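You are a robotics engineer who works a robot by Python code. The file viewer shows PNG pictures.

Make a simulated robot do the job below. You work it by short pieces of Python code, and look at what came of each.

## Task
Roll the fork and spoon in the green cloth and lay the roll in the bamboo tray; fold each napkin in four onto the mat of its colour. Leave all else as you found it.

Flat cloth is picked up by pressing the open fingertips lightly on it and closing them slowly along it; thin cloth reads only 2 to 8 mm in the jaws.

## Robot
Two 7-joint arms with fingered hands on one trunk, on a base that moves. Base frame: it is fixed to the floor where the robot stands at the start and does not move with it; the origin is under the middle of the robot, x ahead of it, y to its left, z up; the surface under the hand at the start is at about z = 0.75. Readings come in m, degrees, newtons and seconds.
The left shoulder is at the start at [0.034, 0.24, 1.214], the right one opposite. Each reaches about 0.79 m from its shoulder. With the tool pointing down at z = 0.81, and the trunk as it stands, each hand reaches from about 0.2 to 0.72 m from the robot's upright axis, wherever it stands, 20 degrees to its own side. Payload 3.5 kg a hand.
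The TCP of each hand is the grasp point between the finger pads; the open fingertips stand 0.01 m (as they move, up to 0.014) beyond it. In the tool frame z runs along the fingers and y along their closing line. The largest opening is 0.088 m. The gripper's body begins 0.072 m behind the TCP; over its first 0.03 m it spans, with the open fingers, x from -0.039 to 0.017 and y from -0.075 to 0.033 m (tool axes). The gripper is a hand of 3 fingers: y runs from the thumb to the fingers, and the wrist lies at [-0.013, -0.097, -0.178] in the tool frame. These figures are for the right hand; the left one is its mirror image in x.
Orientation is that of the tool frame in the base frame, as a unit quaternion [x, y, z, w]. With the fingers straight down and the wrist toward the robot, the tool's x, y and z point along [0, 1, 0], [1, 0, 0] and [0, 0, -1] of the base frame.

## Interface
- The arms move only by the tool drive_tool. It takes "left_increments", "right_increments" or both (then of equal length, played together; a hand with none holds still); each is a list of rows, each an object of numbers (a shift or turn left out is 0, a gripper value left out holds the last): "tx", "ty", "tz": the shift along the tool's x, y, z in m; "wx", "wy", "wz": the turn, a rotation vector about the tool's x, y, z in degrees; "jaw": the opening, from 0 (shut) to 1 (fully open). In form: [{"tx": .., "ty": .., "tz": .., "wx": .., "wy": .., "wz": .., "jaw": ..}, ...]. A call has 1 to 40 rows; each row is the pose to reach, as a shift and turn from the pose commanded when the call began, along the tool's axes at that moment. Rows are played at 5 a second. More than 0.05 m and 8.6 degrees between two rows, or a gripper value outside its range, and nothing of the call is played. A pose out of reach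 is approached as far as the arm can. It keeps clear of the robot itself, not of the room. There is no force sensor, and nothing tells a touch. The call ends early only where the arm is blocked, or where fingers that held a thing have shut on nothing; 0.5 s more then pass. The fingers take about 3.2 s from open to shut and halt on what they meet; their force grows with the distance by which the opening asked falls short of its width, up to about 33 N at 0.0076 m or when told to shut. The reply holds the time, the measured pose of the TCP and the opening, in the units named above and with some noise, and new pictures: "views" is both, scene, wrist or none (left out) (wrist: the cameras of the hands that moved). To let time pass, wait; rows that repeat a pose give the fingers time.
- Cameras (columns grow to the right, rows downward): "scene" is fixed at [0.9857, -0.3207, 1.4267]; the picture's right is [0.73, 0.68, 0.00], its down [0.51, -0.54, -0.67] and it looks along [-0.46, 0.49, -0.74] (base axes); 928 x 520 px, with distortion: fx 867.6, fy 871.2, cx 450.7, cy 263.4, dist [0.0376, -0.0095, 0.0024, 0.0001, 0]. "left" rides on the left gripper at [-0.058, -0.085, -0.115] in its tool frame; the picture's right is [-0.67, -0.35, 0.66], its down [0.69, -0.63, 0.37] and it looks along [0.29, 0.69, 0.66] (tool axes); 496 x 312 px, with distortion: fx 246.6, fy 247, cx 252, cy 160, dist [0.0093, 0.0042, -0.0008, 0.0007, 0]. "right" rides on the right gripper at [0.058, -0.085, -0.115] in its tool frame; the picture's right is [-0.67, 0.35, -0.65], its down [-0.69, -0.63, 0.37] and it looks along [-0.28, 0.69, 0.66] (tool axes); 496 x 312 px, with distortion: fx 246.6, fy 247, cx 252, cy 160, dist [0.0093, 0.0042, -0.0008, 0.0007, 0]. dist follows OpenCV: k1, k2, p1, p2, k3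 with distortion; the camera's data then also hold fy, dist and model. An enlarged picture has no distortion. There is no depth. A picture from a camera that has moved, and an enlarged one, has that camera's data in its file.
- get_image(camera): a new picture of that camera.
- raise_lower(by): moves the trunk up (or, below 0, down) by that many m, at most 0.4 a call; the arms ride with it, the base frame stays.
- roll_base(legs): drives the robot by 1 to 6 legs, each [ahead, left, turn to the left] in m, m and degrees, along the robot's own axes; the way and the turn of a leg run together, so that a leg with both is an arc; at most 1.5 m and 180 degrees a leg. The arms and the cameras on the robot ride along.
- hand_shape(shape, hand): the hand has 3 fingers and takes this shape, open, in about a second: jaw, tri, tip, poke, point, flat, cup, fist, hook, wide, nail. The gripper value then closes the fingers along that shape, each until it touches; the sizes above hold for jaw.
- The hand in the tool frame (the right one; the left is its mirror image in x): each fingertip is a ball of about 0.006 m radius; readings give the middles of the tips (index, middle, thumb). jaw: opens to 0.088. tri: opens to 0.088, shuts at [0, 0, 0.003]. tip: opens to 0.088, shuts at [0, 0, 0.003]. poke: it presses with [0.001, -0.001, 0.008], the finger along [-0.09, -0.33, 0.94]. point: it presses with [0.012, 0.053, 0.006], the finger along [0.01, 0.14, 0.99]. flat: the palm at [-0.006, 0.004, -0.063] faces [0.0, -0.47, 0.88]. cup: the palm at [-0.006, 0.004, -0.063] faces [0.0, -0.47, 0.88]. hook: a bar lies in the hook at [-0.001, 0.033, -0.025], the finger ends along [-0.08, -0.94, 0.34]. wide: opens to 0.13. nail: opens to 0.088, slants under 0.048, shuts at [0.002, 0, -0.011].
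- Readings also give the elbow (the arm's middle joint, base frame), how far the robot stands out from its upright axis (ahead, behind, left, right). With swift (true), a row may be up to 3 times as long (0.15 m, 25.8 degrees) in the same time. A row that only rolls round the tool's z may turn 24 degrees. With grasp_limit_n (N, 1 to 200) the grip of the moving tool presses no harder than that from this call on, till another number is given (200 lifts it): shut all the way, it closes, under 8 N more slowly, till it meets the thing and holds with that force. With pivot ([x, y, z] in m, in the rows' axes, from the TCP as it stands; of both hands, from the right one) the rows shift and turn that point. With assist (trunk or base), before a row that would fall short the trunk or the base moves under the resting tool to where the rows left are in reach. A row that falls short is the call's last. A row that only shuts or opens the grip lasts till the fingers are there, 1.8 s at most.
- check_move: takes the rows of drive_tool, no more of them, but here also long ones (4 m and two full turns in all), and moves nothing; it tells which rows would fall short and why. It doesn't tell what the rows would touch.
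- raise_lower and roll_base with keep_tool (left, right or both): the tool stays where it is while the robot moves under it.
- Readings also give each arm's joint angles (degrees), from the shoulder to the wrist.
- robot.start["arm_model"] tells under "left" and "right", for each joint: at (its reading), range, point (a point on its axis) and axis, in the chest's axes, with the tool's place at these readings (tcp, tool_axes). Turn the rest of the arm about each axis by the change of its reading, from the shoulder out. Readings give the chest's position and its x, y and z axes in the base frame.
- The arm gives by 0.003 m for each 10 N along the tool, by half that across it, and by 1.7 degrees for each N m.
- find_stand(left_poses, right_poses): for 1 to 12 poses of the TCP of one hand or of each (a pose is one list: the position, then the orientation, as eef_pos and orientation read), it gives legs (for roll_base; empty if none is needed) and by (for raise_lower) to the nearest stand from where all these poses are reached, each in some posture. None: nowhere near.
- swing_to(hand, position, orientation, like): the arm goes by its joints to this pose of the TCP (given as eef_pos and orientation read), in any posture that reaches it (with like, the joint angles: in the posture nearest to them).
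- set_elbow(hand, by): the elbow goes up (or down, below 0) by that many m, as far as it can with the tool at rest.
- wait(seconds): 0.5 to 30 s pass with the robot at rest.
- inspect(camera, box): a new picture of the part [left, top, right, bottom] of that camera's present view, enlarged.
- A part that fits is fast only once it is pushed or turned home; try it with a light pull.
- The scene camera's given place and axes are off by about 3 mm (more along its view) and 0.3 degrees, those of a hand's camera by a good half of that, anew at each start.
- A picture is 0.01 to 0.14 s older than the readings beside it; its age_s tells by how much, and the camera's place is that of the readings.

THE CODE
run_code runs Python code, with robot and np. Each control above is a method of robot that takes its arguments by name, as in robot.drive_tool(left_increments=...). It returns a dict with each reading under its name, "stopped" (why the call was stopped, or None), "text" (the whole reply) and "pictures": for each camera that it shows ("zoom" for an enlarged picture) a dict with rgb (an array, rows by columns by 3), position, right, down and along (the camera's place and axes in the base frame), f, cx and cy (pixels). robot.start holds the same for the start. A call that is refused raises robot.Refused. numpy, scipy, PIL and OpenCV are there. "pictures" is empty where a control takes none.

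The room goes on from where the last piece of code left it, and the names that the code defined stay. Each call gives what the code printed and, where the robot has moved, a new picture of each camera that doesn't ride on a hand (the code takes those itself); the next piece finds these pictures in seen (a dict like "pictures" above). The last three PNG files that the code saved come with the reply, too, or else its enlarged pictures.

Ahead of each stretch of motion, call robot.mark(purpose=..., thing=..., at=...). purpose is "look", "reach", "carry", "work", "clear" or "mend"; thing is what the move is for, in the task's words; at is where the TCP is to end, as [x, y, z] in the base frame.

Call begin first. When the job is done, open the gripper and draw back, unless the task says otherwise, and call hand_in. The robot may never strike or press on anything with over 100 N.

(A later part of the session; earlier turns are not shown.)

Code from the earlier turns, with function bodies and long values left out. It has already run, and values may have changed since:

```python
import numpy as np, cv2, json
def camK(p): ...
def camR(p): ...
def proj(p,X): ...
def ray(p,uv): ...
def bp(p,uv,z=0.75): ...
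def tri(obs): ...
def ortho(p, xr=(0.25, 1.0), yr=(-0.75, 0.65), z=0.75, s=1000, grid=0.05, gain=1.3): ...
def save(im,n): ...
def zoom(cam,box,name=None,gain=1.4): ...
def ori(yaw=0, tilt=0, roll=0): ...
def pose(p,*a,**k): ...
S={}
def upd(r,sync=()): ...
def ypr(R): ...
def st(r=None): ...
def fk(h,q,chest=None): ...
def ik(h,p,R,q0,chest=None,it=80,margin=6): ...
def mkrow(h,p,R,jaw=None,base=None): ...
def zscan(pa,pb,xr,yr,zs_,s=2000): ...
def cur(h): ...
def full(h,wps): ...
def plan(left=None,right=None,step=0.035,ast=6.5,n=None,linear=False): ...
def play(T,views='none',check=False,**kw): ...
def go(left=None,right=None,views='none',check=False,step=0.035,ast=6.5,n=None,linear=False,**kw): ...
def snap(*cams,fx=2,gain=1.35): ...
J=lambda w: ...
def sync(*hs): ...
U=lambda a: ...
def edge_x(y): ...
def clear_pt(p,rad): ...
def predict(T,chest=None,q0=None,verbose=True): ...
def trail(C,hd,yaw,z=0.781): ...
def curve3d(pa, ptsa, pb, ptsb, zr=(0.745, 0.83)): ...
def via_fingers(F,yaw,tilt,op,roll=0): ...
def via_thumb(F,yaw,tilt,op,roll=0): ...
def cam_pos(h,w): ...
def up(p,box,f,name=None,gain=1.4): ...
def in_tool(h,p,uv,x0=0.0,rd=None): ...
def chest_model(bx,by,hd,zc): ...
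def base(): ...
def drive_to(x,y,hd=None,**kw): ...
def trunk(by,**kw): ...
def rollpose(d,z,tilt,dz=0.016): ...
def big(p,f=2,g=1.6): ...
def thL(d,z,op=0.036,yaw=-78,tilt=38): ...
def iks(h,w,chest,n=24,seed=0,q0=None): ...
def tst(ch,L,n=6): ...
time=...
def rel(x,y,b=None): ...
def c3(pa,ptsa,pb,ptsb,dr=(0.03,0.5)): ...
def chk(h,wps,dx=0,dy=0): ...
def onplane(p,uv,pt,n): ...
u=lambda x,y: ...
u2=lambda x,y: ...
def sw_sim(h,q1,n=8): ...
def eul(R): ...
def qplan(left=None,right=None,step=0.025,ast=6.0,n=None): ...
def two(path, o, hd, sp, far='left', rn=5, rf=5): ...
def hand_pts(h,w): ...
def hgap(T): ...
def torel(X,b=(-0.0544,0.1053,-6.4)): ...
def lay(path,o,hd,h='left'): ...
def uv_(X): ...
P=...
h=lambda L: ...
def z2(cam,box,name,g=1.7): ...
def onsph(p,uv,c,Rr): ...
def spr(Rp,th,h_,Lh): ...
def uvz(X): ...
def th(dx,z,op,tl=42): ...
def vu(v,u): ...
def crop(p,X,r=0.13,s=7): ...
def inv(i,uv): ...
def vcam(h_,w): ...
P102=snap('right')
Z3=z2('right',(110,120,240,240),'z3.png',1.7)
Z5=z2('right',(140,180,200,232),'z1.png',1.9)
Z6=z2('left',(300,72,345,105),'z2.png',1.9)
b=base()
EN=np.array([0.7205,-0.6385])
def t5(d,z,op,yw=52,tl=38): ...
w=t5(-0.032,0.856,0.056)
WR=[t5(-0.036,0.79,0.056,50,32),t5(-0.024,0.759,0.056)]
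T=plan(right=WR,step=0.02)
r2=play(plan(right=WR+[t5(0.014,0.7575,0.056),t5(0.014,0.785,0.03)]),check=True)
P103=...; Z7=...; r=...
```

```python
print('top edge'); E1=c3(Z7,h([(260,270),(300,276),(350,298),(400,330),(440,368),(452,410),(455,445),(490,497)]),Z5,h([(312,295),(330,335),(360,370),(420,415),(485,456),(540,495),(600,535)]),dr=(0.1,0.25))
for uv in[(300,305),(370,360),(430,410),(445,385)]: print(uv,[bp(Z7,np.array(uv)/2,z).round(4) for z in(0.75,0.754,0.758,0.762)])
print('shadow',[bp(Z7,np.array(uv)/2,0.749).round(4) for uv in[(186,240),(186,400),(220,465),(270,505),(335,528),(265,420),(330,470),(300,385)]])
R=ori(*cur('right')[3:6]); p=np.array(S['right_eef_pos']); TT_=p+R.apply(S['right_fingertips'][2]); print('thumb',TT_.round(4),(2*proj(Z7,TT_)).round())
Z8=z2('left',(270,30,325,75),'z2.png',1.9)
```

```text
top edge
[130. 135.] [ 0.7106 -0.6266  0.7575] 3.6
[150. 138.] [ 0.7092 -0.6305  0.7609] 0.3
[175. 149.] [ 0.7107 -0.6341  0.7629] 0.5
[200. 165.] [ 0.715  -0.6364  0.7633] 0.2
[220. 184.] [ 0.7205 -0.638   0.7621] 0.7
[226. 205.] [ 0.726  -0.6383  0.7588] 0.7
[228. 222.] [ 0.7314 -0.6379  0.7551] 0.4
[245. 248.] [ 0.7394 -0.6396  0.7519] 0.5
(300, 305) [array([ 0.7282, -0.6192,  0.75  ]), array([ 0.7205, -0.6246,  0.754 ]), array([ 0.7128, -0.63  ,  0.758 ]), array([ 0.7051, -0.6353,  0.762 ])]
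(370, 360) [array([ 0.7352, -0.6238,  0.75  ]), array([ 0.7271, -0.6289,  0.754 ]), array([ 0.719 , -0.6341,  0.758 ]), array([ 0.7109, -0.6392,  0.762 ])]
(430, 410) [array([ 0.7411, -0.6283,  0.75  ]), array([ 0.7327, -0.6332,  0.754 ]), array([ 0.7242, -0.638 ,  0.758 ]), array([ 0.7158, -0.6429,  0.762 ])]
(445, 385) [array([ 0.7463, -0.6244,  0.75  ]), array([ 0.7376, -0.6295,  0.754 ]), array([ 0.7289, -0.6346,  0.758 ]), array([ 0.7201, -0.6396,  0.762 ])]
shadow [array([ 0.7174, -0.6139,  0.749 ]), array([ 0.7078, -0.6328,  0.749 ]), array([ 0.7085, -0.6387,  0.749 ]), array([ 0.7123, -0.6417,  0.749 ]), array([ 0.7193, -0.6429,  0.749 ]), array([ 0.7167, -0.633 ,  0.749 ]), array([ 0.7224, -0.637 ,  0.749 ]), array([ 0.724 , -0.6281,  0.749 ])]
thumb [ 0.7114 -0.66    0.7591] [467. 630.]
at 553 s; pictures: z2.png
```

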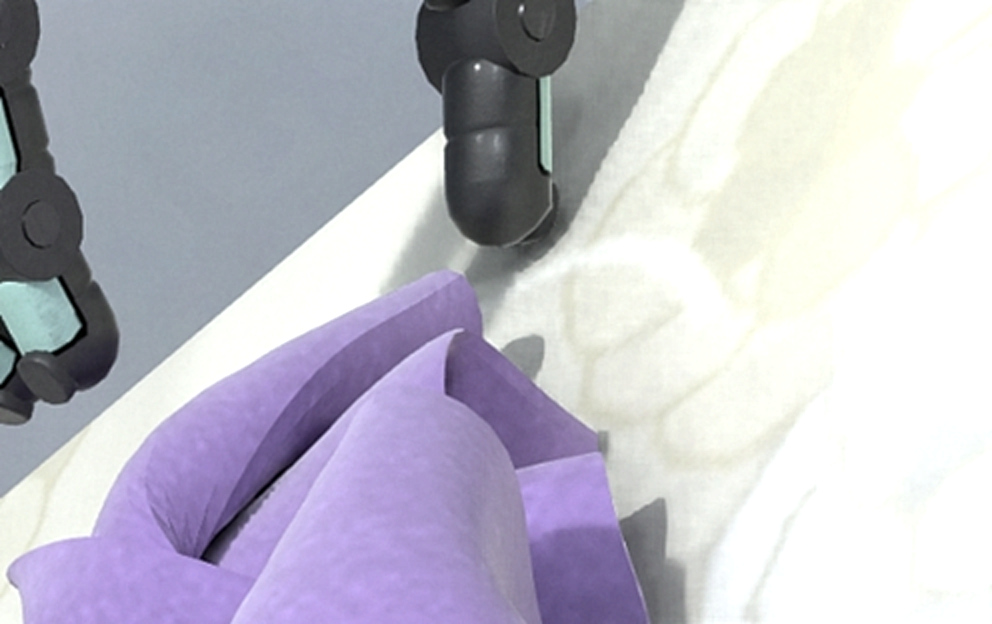

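```python
Z9=z2('right',(180,135,260,250),'z1.png',1.7)
e3=h([(514,544),(522,505),(538,470),(565,435),(600,395),(635,350),(660,315),(667,292),(660,262),(645,225),(620,180)])
print('far edge'); E2=c3(Z7,h([(553,505),(554,430),(563,370),(585,300),(612,235),(635,170),(655,100),(661,40)]),Z3,e3,dr=(0.1,0.28))
print('valley'); E3=c3(Z7,h([(500,470),(505,400),(515,300),(530,200),(542,100)]),Z3,h([(470,505),(520,420),(560,350),(600,280),(615,240)]),dr=(0.1,0.28))
print(P103['right']['position'],P102['right']['position'])
```

```text
far edge
[276. 252.] [ 0.8286 -0.6018  0.7178] 0.0
[277. 215.] [ 0.7588 -0.6291  0.752 ] 0.1
[282. 185.] [ 0.7471 -0.6311  0.7604] 1.0
[292. 150.] [ 0.7407 -0.6308  0.7679] 0.0
[306. 118.] [ 0.8229 -0.5801  0.7472] 0.1
[318.  85.] [ 0.7637 -0.6105  0.7717] 0.0
[328.  50.] [ 0.6995 -0.6465  0.7935] 0.1
[330.  20.] [ 0.7658 -0.5995  0.7815] 0.0
valley
[250. 235.] [ 0.7379 -0.6391  0.7546] 8.3
[252. 200.] [ 0.7274 -0.6401  0.7625] 6.1
[258. 150.] [ 0.7146 -0.6415  0.7725] 3.7
[265. 100.] [ 0.7039 -0.6428  0.7813] 2.4
[271.  50.] [ 0.6945 -0.6438  0.7887] 0.5
[ 0.5956 -0.7121  0.8191] [ 0.536  -0.6696  0.9237]
at 553 s; pictures: z1.png
```

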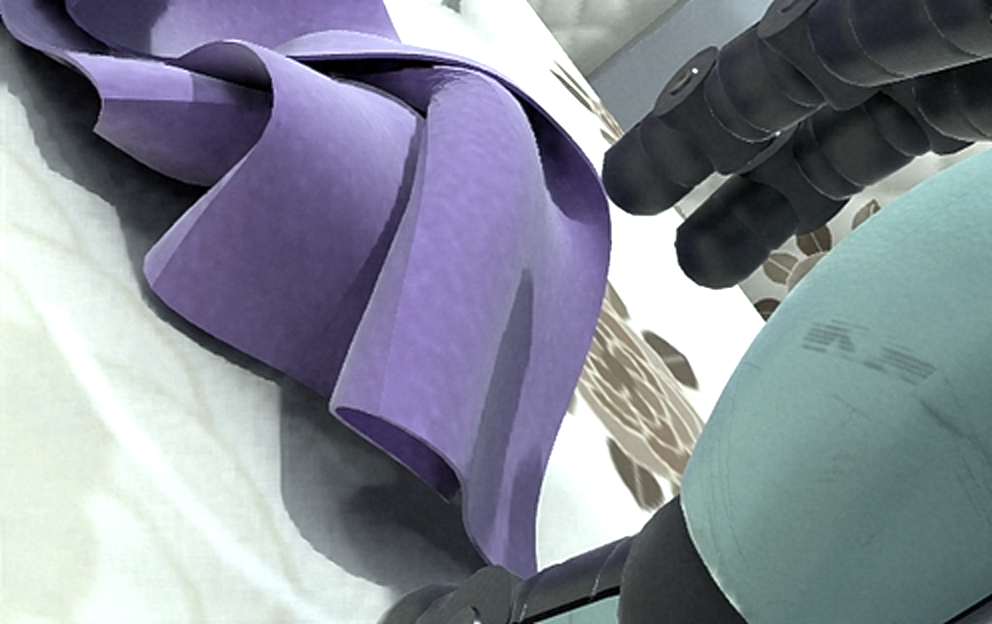

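```python
def t6(x,y,z,op,tl=46): return via_thumb((x,y,z),52,tl,op,5)
WR=[t6(0.7125,-0.649,0.7578,0.056,43),t6(0.7185,-0.6345,0.7576,0.056),t6(0.7185,-0.6345,0.7705,0.056),t6(0.727,-0.6235,0.7605,0.054)]
T=plan(right=WR,step=0.005); r=play(T,check=True); predict(T); print([cam_pos('right',w).round(3) for w in WR])
if 'every row is in reach' in r['text']:
    r=play(T); st(r)
    P104=snap('right')
    Z9=z2('right',(160,150,270,280),'z1.png',1.7)
    Z8=z2('left',(265,25,325,80),'z2.png',1.9)
```

```text
every row is in reach | rows 12
right min clear 0.031 row 4 elb [ 0.347 -0.734  0.874] ikerr 0.0003 elbow angle 36..43 qend [ 67.  26.  -8.  36. 131. -69. -66.] elb end [ 0.355 -0.726  0.881]
[array([ 0.599, -0.708,  0.814]), array([ 0.603, -0.695,  0.807]), array([ 0.603, -0.695,  0.82 ]), array([ 0.611, -0.685,  0.809])]
left [ 0.656  -0.303   0.8448] ytr [-61.6  12.1   3.7] w 0.0495 err mm [ 0.6  0.1 -1.2] elb [0.4, 0.011, 0.916] q [58.8, 53.8, -26.9, 100.5, 93.8, -71.7, 7.4]
right [ 0.7435 -0.6084  0.785 ] ytr [51.9 45.9  4.9] w 0.0526 err mm [ 1.4 -0.6 -0.7] elb [0.352, -0.725, 0.882] q [67.1, 26.2, -7.1, 36.6, 130.4, -69.5, -65.2]
t 556.6 base [0.0274, -0.375, -7.7] chest [0.0888, -0.3809, 1.0362] trunk [-0.123, 0.331]
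at 557 s; pictures: scene, right.png, z1.png, z2.png
```

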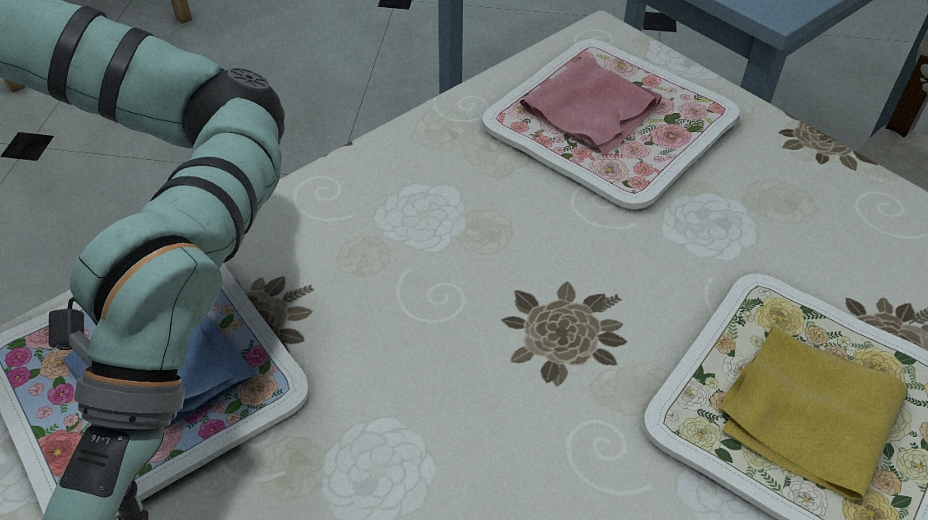

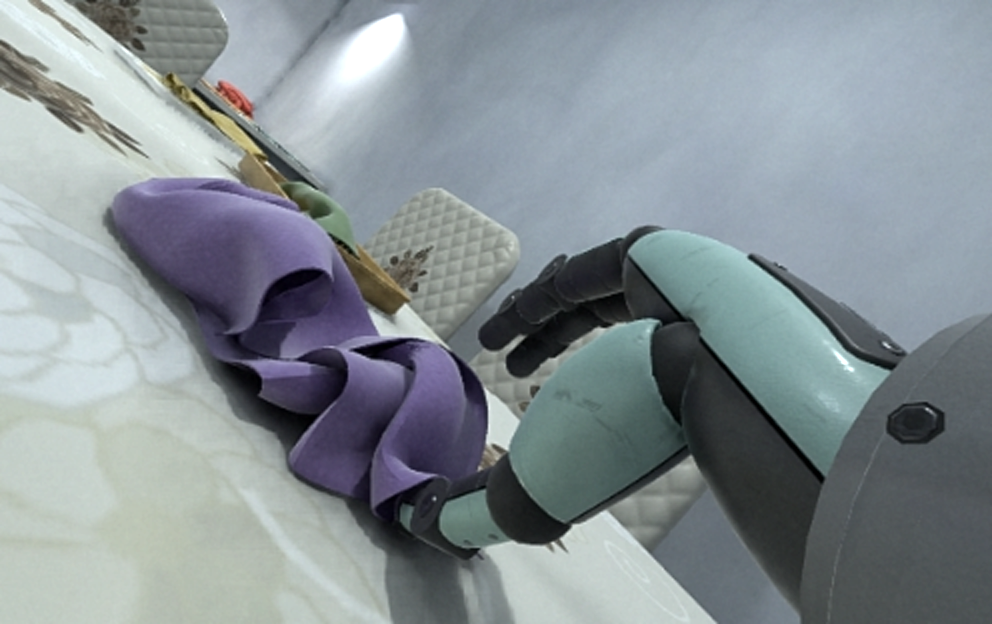

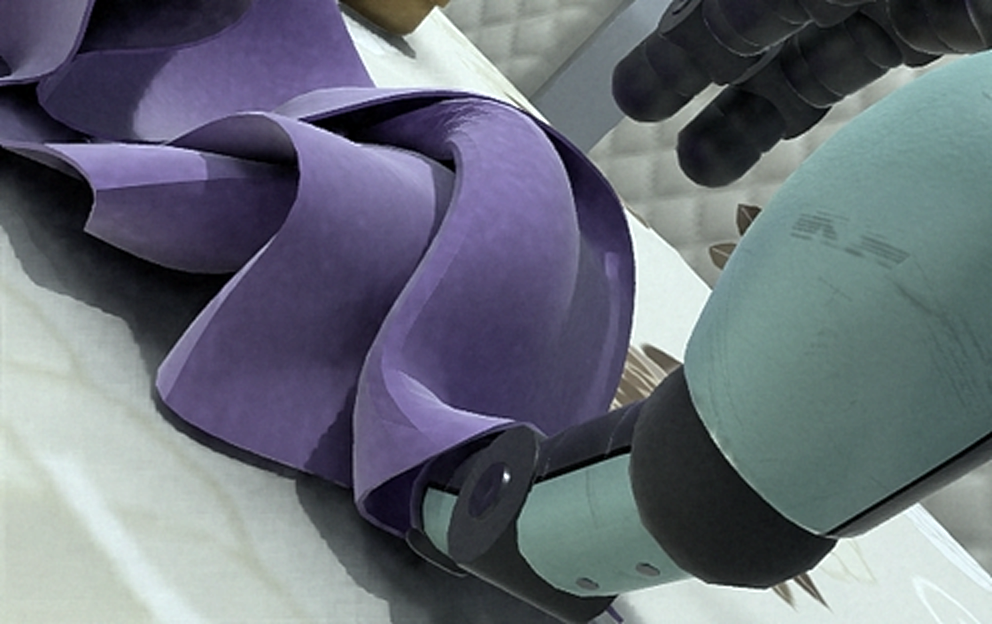

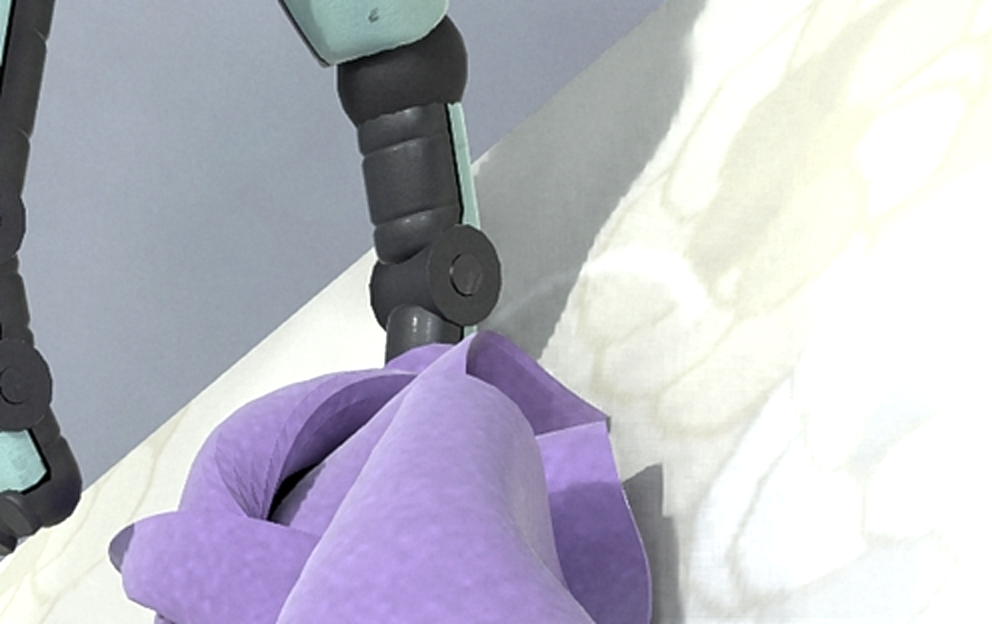

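```python
WR=[t6(0.728,-0.622,0.778,0.04,44),t6(0.730,-0.619,0.791,0.012,40)]
r=go(right=WR,n=[3,5],grasp_limit_n=12); w=WR[-1]
r=go(right=[(*w[:6],0)]); st(r)
robot.mark(purpose='carry',thing='purple napkin',at=[0.46,-0.47,1.11])
r=go(right=[(w[0]-0.012,w[1]+0.012,0.85,50,26,10,0)],step=0.016); st(r)
P105=snap('right','left')
Z8=z2('left',(220,0,330,90),'z2.png',1.9)
```

```text
left [ 0.6559 -0.303   0.8447] ytr [-61.6  12.1   3.7] w 0.0495 err mm [ 0.5  0.1 -1.3] elb [0.4, 0.011, 0.916] q [58.8, 53.8, -26.9, 100.5, 93.8, -71.7, 7.4]
right [ 0.7367 -0.6136  0.7994] ytr [51.9 39.9  5.1] w 0.005 err mm [ 1.  -0.5 -1. ] elb [0.345, -0.743, 0.885] q [66.3, 30.2, -12.0, 45.2, 125.2, -67.5, -54.3]
t 559.7 base [0.0274, -0.375, -7.7] chest [0.0887, -0.3809, 1.0363] trunk [-0.123, 0.331]
left [ 0.6558 -0.3028  0.8447] ytr [-61.6  12.1   3.7] w 0.0495 err mm [ 0.4  0.3 -1.3] elb [0.4, 0.011, 0.916] q [58.8, 53.7, -26.9, 100.4, 93.8, -71.7, 7.3]
right [ 0.7245 -0.6017  0.8497] ytr [49.6 25.9  9.7] w 0.0031 err mm [ 0.8 -0.6 -0.3] elb [0.354, -0.769, 0.928] q [72.8, 38.7, -25.8, 56.1, 118.5, -68.7, -25.8]
t 560.9 base [0.0274, -0.375, -7.7] chest [0.0884, -0.3807, 1.0366] trunk [-0.123, 0.331]
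at 561 s; pictures: scene, right.png, left.png, z2.png
```

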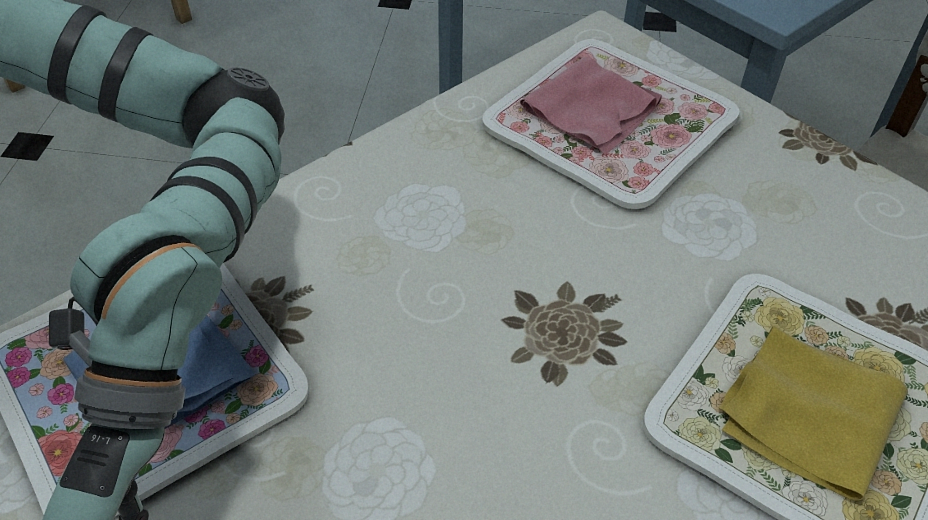

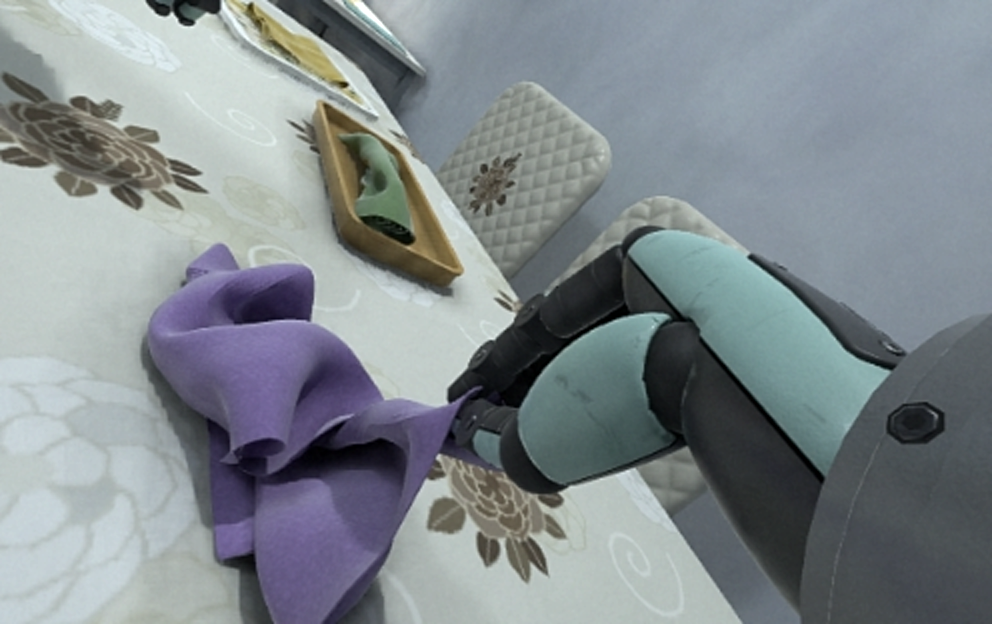

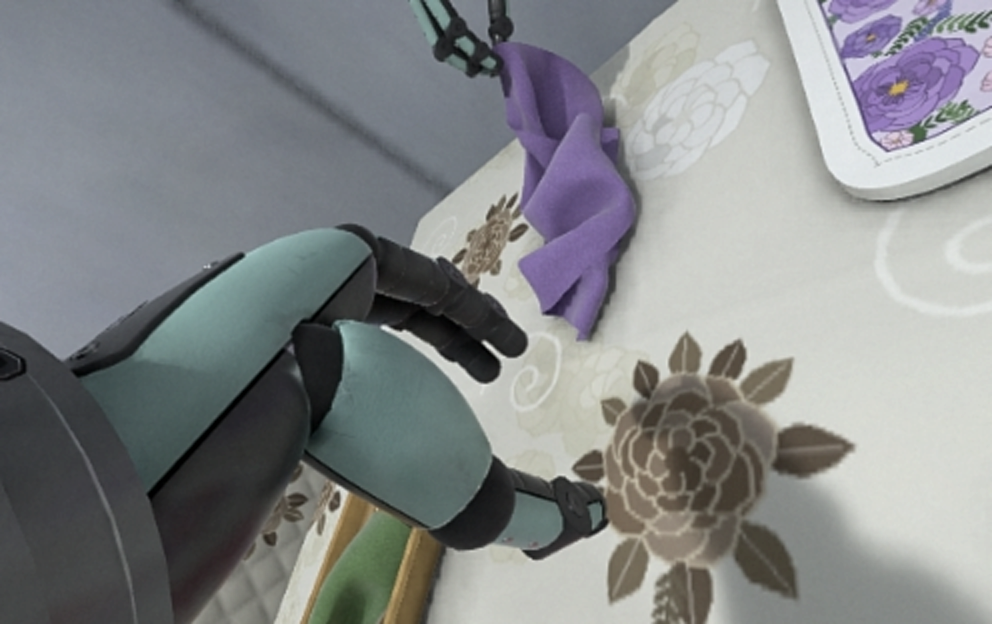

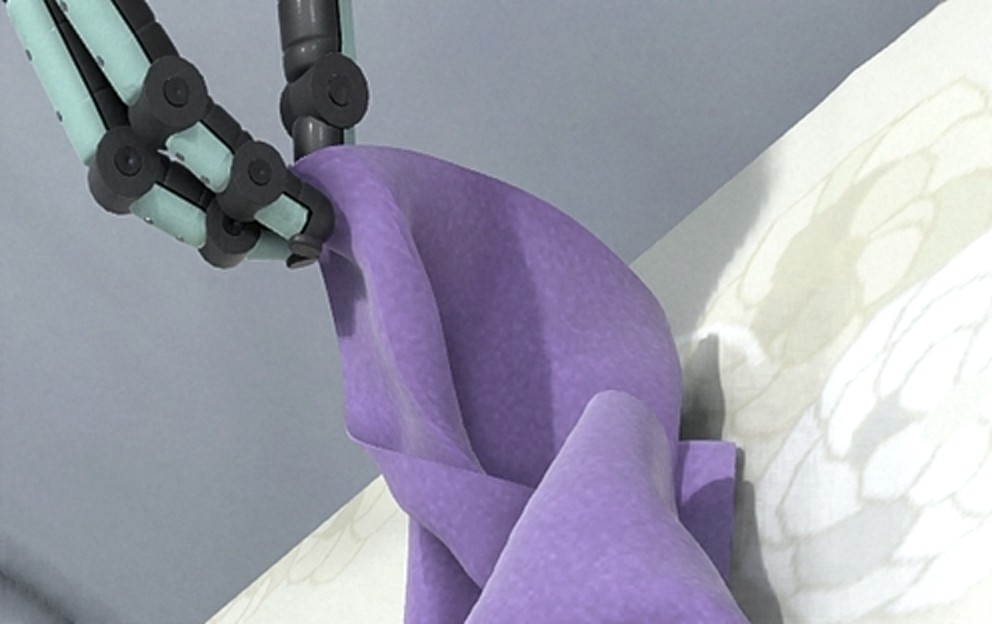

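```python
hd=base()[2]; H=rel(0.56,-0.07); pl=rel(0.41,0.07); print(H,pl)
WR=[(0.70,-0.565,0.93,45,18,-5,0),(0.655,-0.535,0.995,38,12,-22,0),(*H,1.02,32,10,-35,0)]
WL=[(0.59,-0.31,0.85,-66,8,20,J(0.045)),(0.515,-0.335,0.845,-72,4,38,J(0.042)),(*pl,0.83,-76,0,52,J(0.04))]
T=plan(WL,WR,step=0.03); r=play(T,check=True); q=predict(T); print(hgap(T).min(),np.round([cam_pos('left',w) for w in WL],3))
ch=chest_model(*base(),1.127)
tst(ch,[('right',(*H,1.11,32,10,-35)),('right',(*H,1.11,70,10,-35)),('right',(*H,1.11,0,10,-35)),('left',(*pl,0.92,-76,0,52)),('left',(*rel(0.48,-0.05),0.9,-98,0,65)),('left',(*rel(0.48,-0.05),0.9,-70,0,65))],3)
```

```text
[ 0.573  -0.5194] [ 0.4431 -0.3606]
left hand would fall short: row 9, 10, 11 (row 9: joint 4 at its end (1 is at the shoulder); short by 0.009 m and 2.0 degrees; the last pose is in reach with the trunk moved by 0.05 m; with assist the robot looks for a place from which the rows are in reach) | rows 11
left min clear 0.009 row 7 elb [ 0.237 -0.266  0.755] ikerr 0.0451 elbow angle 106..138 qend [  8. -17. -38. 138.  -3. -94. -39.] elb end [ 0.119 -0.25   0.744]
right min clear 0.121 row 0 elb [ 0.356 -0.777  0.937] ikerr 0.0001 elbow angle 63..121 qend [ 103.   55.  -56.  121.   85. -108.   65.] elb end [ 0.365 -0.791  1.087]
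0.159 [[ 0.468 -0.255  0.926]
 [ 0.379 -0.282  0.895]
 [ 0.3   -0.309  0.855]]
  right (np.float64(0.5729715588610279), np.float64(-0.5194010878142821), 1.11, 32, 10, -35) 3 [(31, [88, 45, -46, 113, 80, -111, 55], [0.345, -0.771, 1.134])]
  right (np.float64(0.5729715588610279), np.float64(-0.5194010878142821), 1.11, 70, 10, -35) 3 [(36, [72, 44, -24, 108, 95, -91, -2], [0.323, -0.79, 1.066])]
  right (np.float64(0.5729715588610279), np.float64(-0.5194010878142821), 1.11, 0, 10, -35) 3 [(42, [117, 42, -81, 101, 99, -122, 100], [0.348, -0.709, 1.258])]
  left (np.float64(0.4430821448623633), np.float64(-0.36056551204146114), 0.92, -76, 0, 52) 0 []
  left (np.float64(0.49637262659220677), np.float64(-0.488862528986522), 0.9, -98, 0, 65) 3 [(23, [46, 26, -57, 121, 17, -69, -5], [0.342, -0.095, 0.908])]
  left (np.float64(0.49637262659220677), np.float64(-0.488862528986522), 0.9, -70, 0, 65) 3 [(32, [59, 15, -70, 112, 19, -112, 38], [0.375, -0.174, 0.936])]
at 561 s; pictures: scene
```

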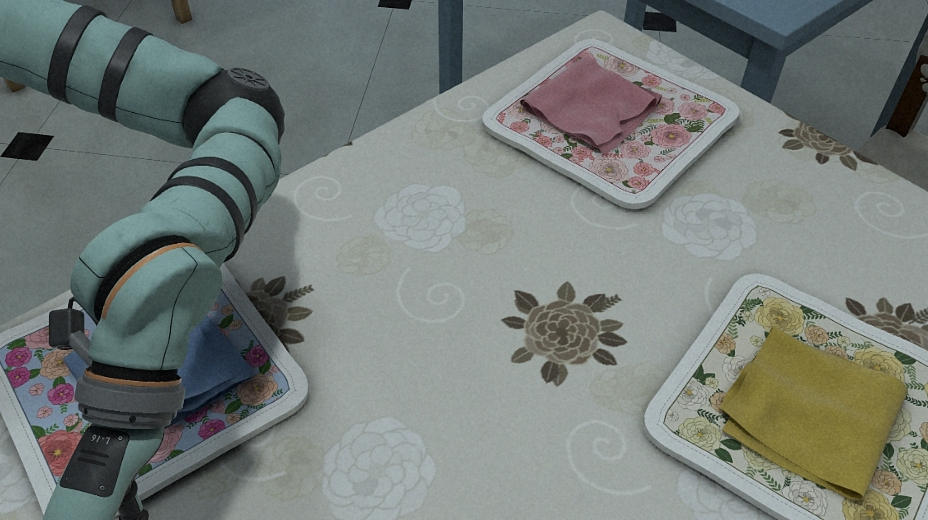

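```python
H=rel(0.58,-0.07)
WR=[(0.70,-0.565,0.93,45,18,-5,0),(0.66,-0.535,0.995,38,12,-22,0),(*H,1.02,32,10,-35,0)]
WL=[(0.62,-0.315,0.85,-70,8,14,J(0.045)),(0.575,-0.335,0.848,-80,4,26,J(0.042)),(0.53,-0.36,0.845,-90,0,38,J(0.04))]
T=plan(WL,WR,step=0.03); r=play(T,check=True); q=predict(T); print(hgap(T).min(),np.round([cam_pos('left',w) for w in WL],3))
if 'every row is in reach' in r['text'] and hgap(T).min()>0.04:
    r=play(T); r=trunk(0.088); st(r); time.sleep(3)
    P106=snap('right','left')
```

```text
every row is in reach | rows 11
left min clear 0.080 row 10 elb [0.396 0.005 0.896] ikerr 0.0003 elbow angle 103..135 qend [ 56.  52. -38. 135.  66. -83.   9.] elb end [0.396 0.005 0.896]
right min clear 0.120 row 0 elb [ 0.356 -0.778  0.936] ikerr 0.0001 elbow angle 63..117 qend [ 102.   53.  -55.  117.   83. -105.   60.] elb end [ 0.368 -0.788  1.081]
0.147 [[ 0.51  -0.249  0.935]
 [ 0.461 -0.261  0.92 ]
 [ 0.413 -0.275  0.9  ]]
left [ 0.532  -0.3602  0.9298] ytr [-89.8   0.3  37.6] w 0.0409 err mm [0. 0. 0.] elb [0.372, 0.017, 1.044] q [59.5, 55.8, -51.6, 125.6, 62.6, -66.7, 6.4]
right [ 0.5949 -0.522   1.1055] ytr [ 31.8  10.1 -34.9] w 0.0029 err mm [0. 0. 0.] elb [0.329, -0.777, 1.177] q [94.0, 49.7, -57.6, 108.5, 76.6, -96.0, 52.7]
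t 566.2 base [0.0273, -0.375, -7.7] chest [0.0502, -0.3755, 1.1332] trunk [-0.211, 0.243]
at 569 s; pictures: scene, right.png, left.png
```

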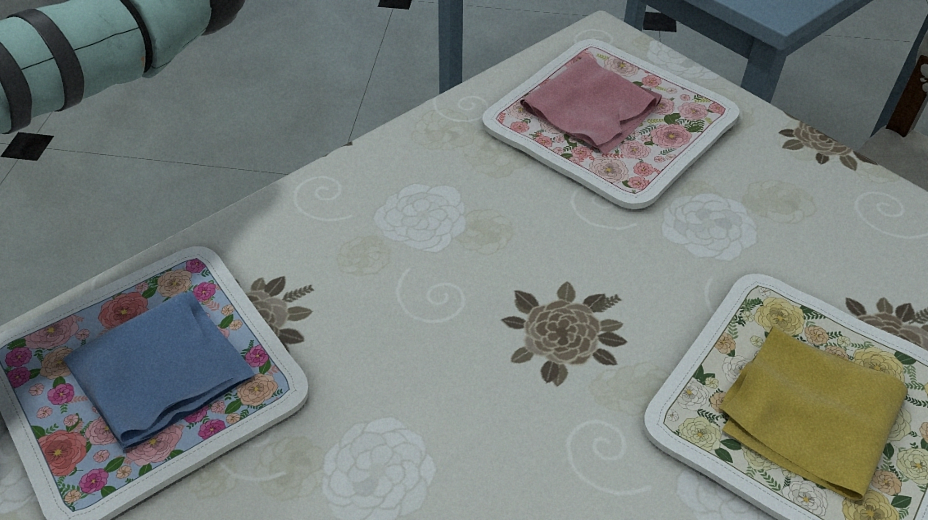

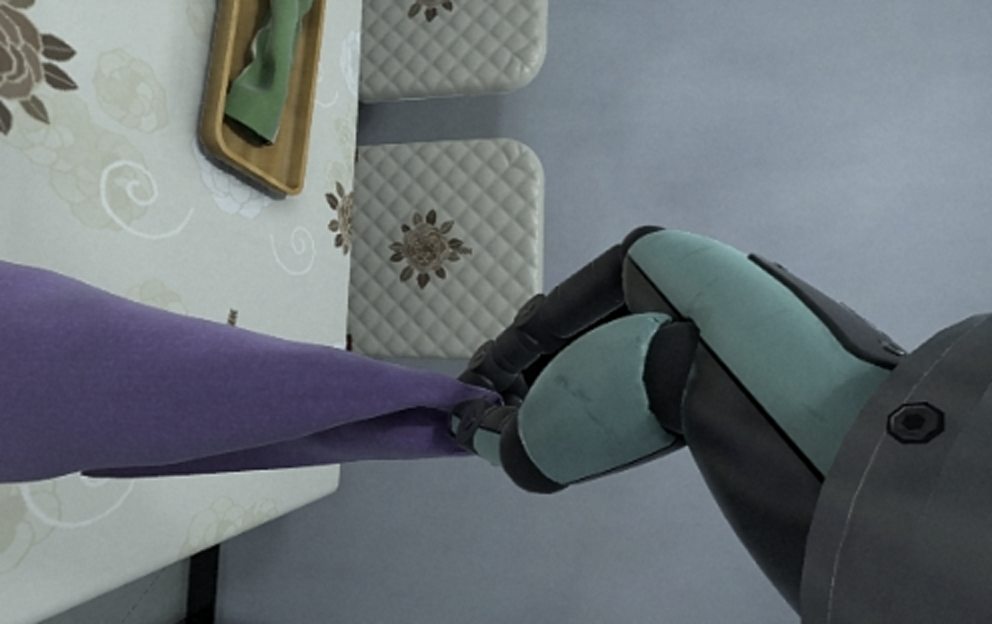

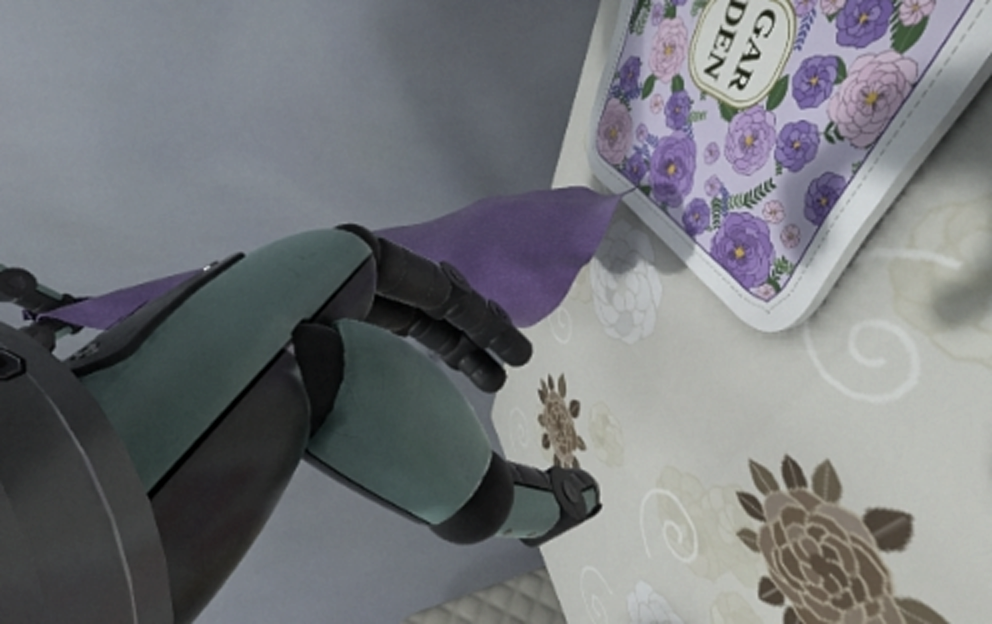

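```python
Z1=z2('left',(175,75,335,180),'z1.png',2.0)
Z2=z2('right',(0,120,260,270),'z2.png',2.0)
Z3=z2('left',(0,115,140,190),'z3.png',2.0)
G=np.array(S['right_eef_pos'])
print(P['right']['position'],P['left']['position'])
for d in(0.1,0.15,0.2,0.25,0.3): print(d,(2*proj(P['right'],G-[0,0,d])).round(),(2*proj(P['left'],G-[0,0,d])).round())
```

```text
[ 0.4498 -0.4886  1.1542] [ 0.4146 -0.274   0.9867]
0.1 [218. 396.] [282. 291.]
0.15 [113. 390.] [372. 283.]
0.2 [ 21. 385.] [452. 275.]
0.25 [-62. 380.] [524. 267.]
0.3 [-138.  376.] [589. 261.]
at 569 s; pictures: z1.png, z2.png, z3.png
```

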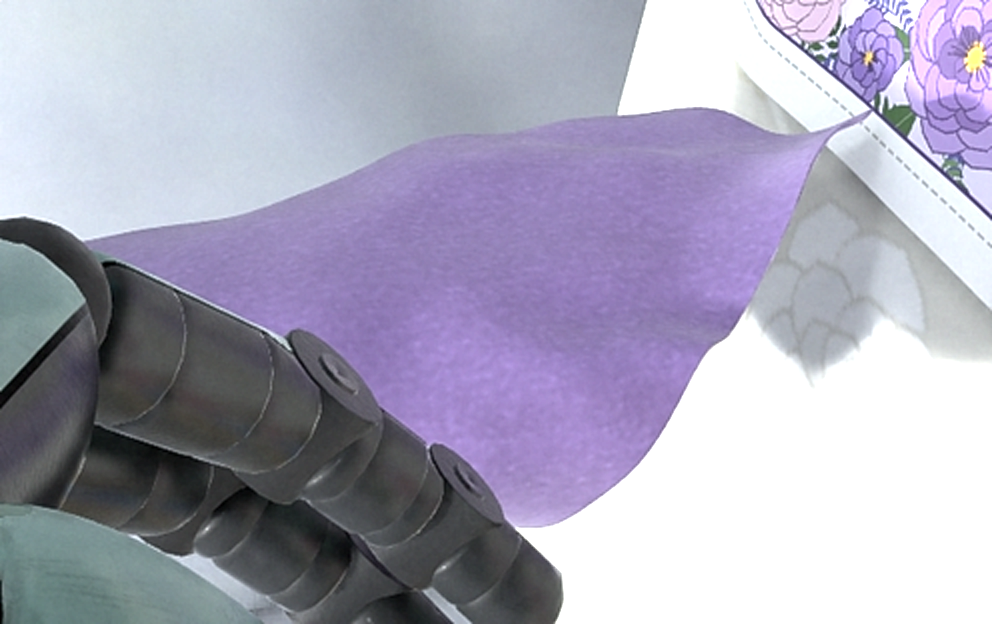

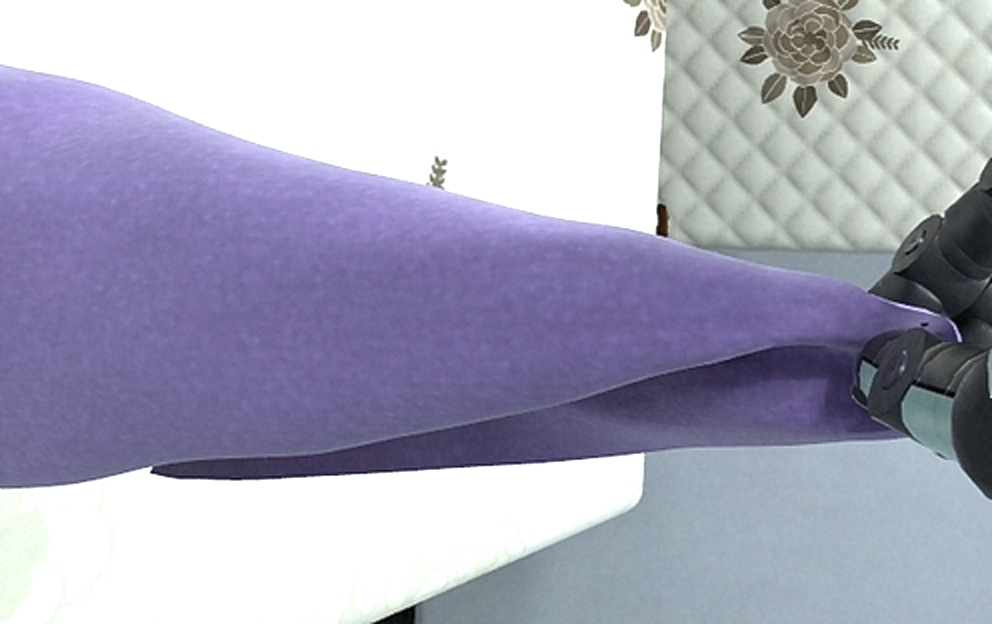

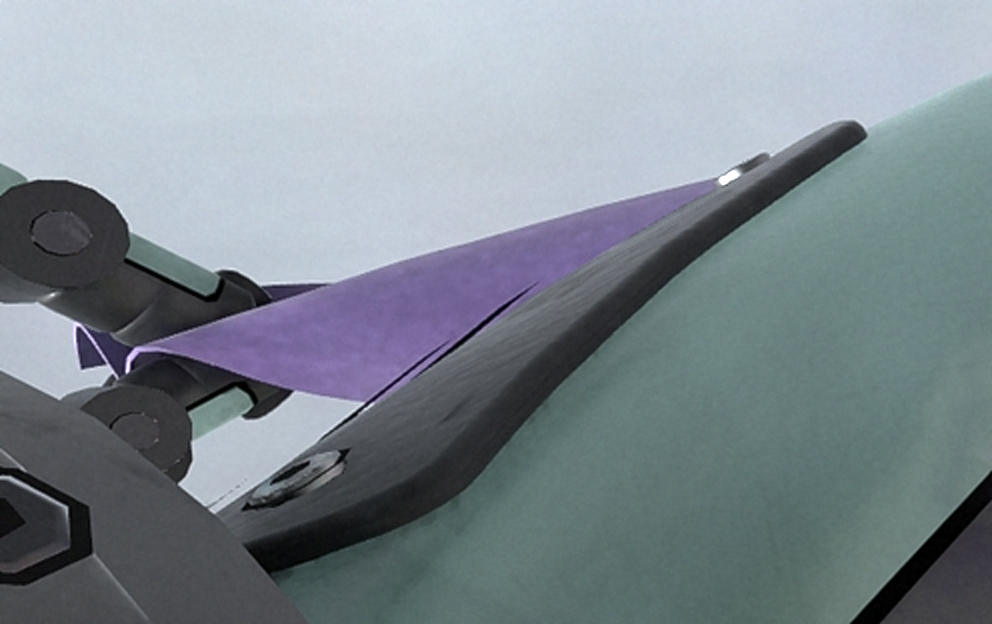

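```python
ch=(np.array(S['chest position']),np.array(S['chest axes']).T)
for pos in[(*rel(0.58,-0.04),1.105),(*rel(0.54,-0.04),1.105)]:
  for yw,tl,rl in[(-10,-15,-35),(-25,-15,-35),(-40,-15,-35),(-25,-15,-20),(-40,-15,-20),(-40,0,-30),(-55,0,-25)]:
    o=iks('right',(*pos,yw,tl,rl),ch,3); y=ori(yw,tl,rl).apply([0,1,0])
    print(np.round(pos,2),yw,tl,rl,'psi %.0f'%np.degrees(np.arctan2(y[1],y[0])),[(round(a[0]),a[1].astype(int).tolist(),a[2].tolist()) for a in o[:1]])
tst(ch,[('left',(*rel(0.52,-0.03).round(2),0.9,yw,0,65)) for yw in(-90,-70,-55,-45)],3)
```

```text
[ 0.6  -0.49  1.1 ] -10 -15 -35 psi -19 [(28, [121, 18, -88, 51, 128, -136, 97], [0.362, -0.582, 1.254])]
[ 0.6  -0.49  1.1 ] -25 -15 -35 psi -34 [(21, [123, 8, -96, 30, 141, -143, 103], [0.356, -0.532, 1.239])]
[ 0.6  -0.49  1.1 ] -40 -15 -35 psi -49 []
[ 0.6  -0.49  1.1 ] -25 -15 -20 psi -30 [(28, [122, 23, -90, 52, 136, -128, 108], [0.358, -0.606, 1.267])]
[ 0.6  -0.49  1.1 ] -40 -15 -20 psi -45 [(21, [120, 18, -85, 40, 142, -143, 126], [0.363, -0.582, 1.249])]
[ 0.6  -0.49  1.1 ] -40 0 -30 psi -40 [(24, [127, 14, -103, 46, 140, -135, 120], [0.352, -0.554, 1.268])]
[ 0.6  -0.49  1.1 ] -55 0 -25 psi -55 [(11, [123, 9, -95, 33, 147, -153, 140], [0.357, -0.537, 1.242])]
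[ 0.56 -0.49  1.1 ] -10 -15 -35 psi -19 [(27, [127, 24, -96, 67, 137, -131, 104], [0.348, -0.601, 1.289])]
[ 0.56 -0.49  1.1 ] -25 -15 -35 psi -34 [(14, [126, 18, -96, 54, 150, -146, 121], [0.354, -0.577, 1.272])]
[ 0.56 -0.49  1.1 ] -40 -15 -35 psi -49 []
[ 0.56 -0.49  1.1 ] -25 -15 -20 psi -30 [(24, [121, 29, -84, 68, 140, -136, 124], [0.356, -0.638, 1.271])]
[ 0.56 -0.49  1.1 ] -40 -15 -20 psi -45 [(14, [124, 26, -91, 60, 150, -140, 136], [0.353, -0.617, 1.279])]
[ 0.56 -0.49  1.1 ] -40 0 -30 psi -40 [(18, [127, 21, -97, 63, 146, -145, 138], [0.35, -0.586, 1.283])]
[ 0.56 -0.49  1.1 ] -55 0 -25 psi -55 [(7, [129, 18, -103, 55, 157, -147, 149], [0.347, -0.57, 1.286])]
  left (np.float64(0.54), np.float64(-0.47), 0.9, -90, 0, 65) 3 [(29, [54, 31, -62, 115, 14, -70, 10], [0.372, -0.088, 0.952])]
  left (np.float64(0.54), np.float64(-0.47), 0.9, -70, 0, 65) 3 [(35, [59, 20, -67, 109, 16, -100, 33], [0.379, -0.148, 0.951])]
  left (np.float64(0.54), np.float64(-0.47), 0.9, -55, 0, 65) 3 [(39, [73, 16, -78, 100, 37, -124, 63], [0.408, -0.198, 1.004])]
  left (np.float64(0.54), np.float64(-0.47), 0.9, -45, 0, 65) 3 [(30, [68, 8, -70, 92, 35, -134, 65], [0.384, -0.225, 0.975])]
at 569 s; pictures: none, as the robot has not moved
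```

```python
w=(0.585,-0.51,1.107,-25,-14,-26,0)
T=plan(right=[w],step=0.03,ast=5.5); r=play(T,check=True); predict(T)
TT={'right':T['right'],'left':np.tile(cur('left'),(len(T['right']),1))}; print(hgap(TT).min())
p=vcam('right',w); print(p['position'].round(3))
for X in[(0.52,-0.50,0.89),(0.55,-0.54,0.89),(0.585,-0.51,0.89)]: print((2*proj(p,np.array(X))).round(),(2*proj(P['left'],np.array(X))).round())
```

```text
every row is in reach | rows 14
right min clear 0.367 row 0 elb [ 0.34  -0.765  1.183] ikerr 0.0000 elbow angle 56..106 qend [ 121.   24.  -86.   56.  137. -139.  115.] elb end [ 0.361 -0.615  1.261]
0.115
[ 0.581 -0.386  1.202]
[117. 433.] [502. 177.]
[216. 395.] [473. 195.]
[191. 325.] [483. 270.]
at 569 s; pictures: scene
```

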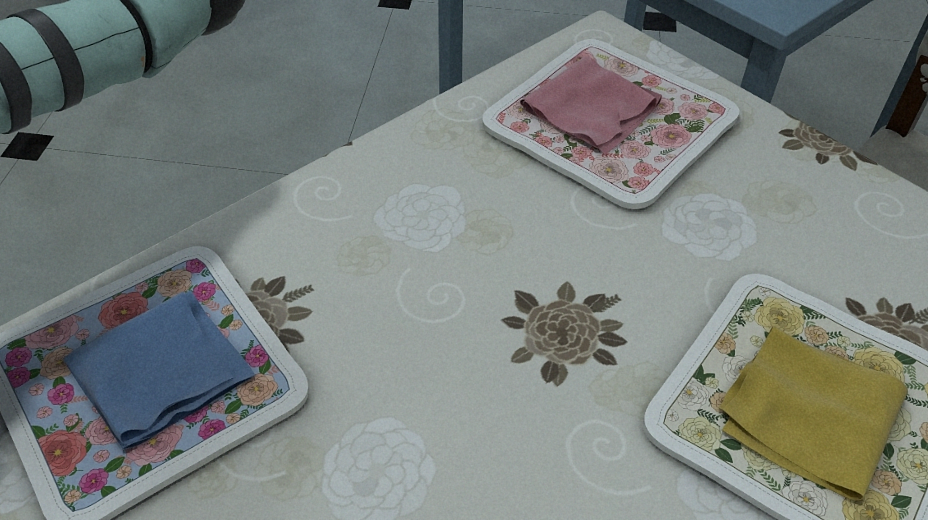

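```python
robot.mark(purpose='carry',thing='purple napkin',at=[0.585,-0.51,1.107])
r=play(T); st(r); time.sleep(3)
P107=snap('right','left')
Z1=z2('left',(150,40,335,180),'z1.png',2.0)
```

```text
left [ 0.5309 -0.3592  0.9317] ytr [-89.7   0.5  37.8] w 0.0409 err mm [-1.1  1.   1.9] elb [0.372, 0.017, 1.045] q [59.6, 55.9, -51.5, 126.0, 62.7, -66.9, 6.6]
right [ 0.5842 -0.5089  1.1079] ytr [-25.3 -14.  -26.3] w 0.0027 err mm [-0.8  1.1  0.9] elb [0.355, -0.614, 1.267] q [121.7, 24.6, -88.3, 56.0, 138.0, -138.1, 114.5]
t 573.1 base [0.0274, -0.375, -7.7] chest [0.0499, -0.3747, 1.1332] trunk [-0.211, 0.243]
at 574 s; pictures: scene, right.png, left.png, z1.png
```

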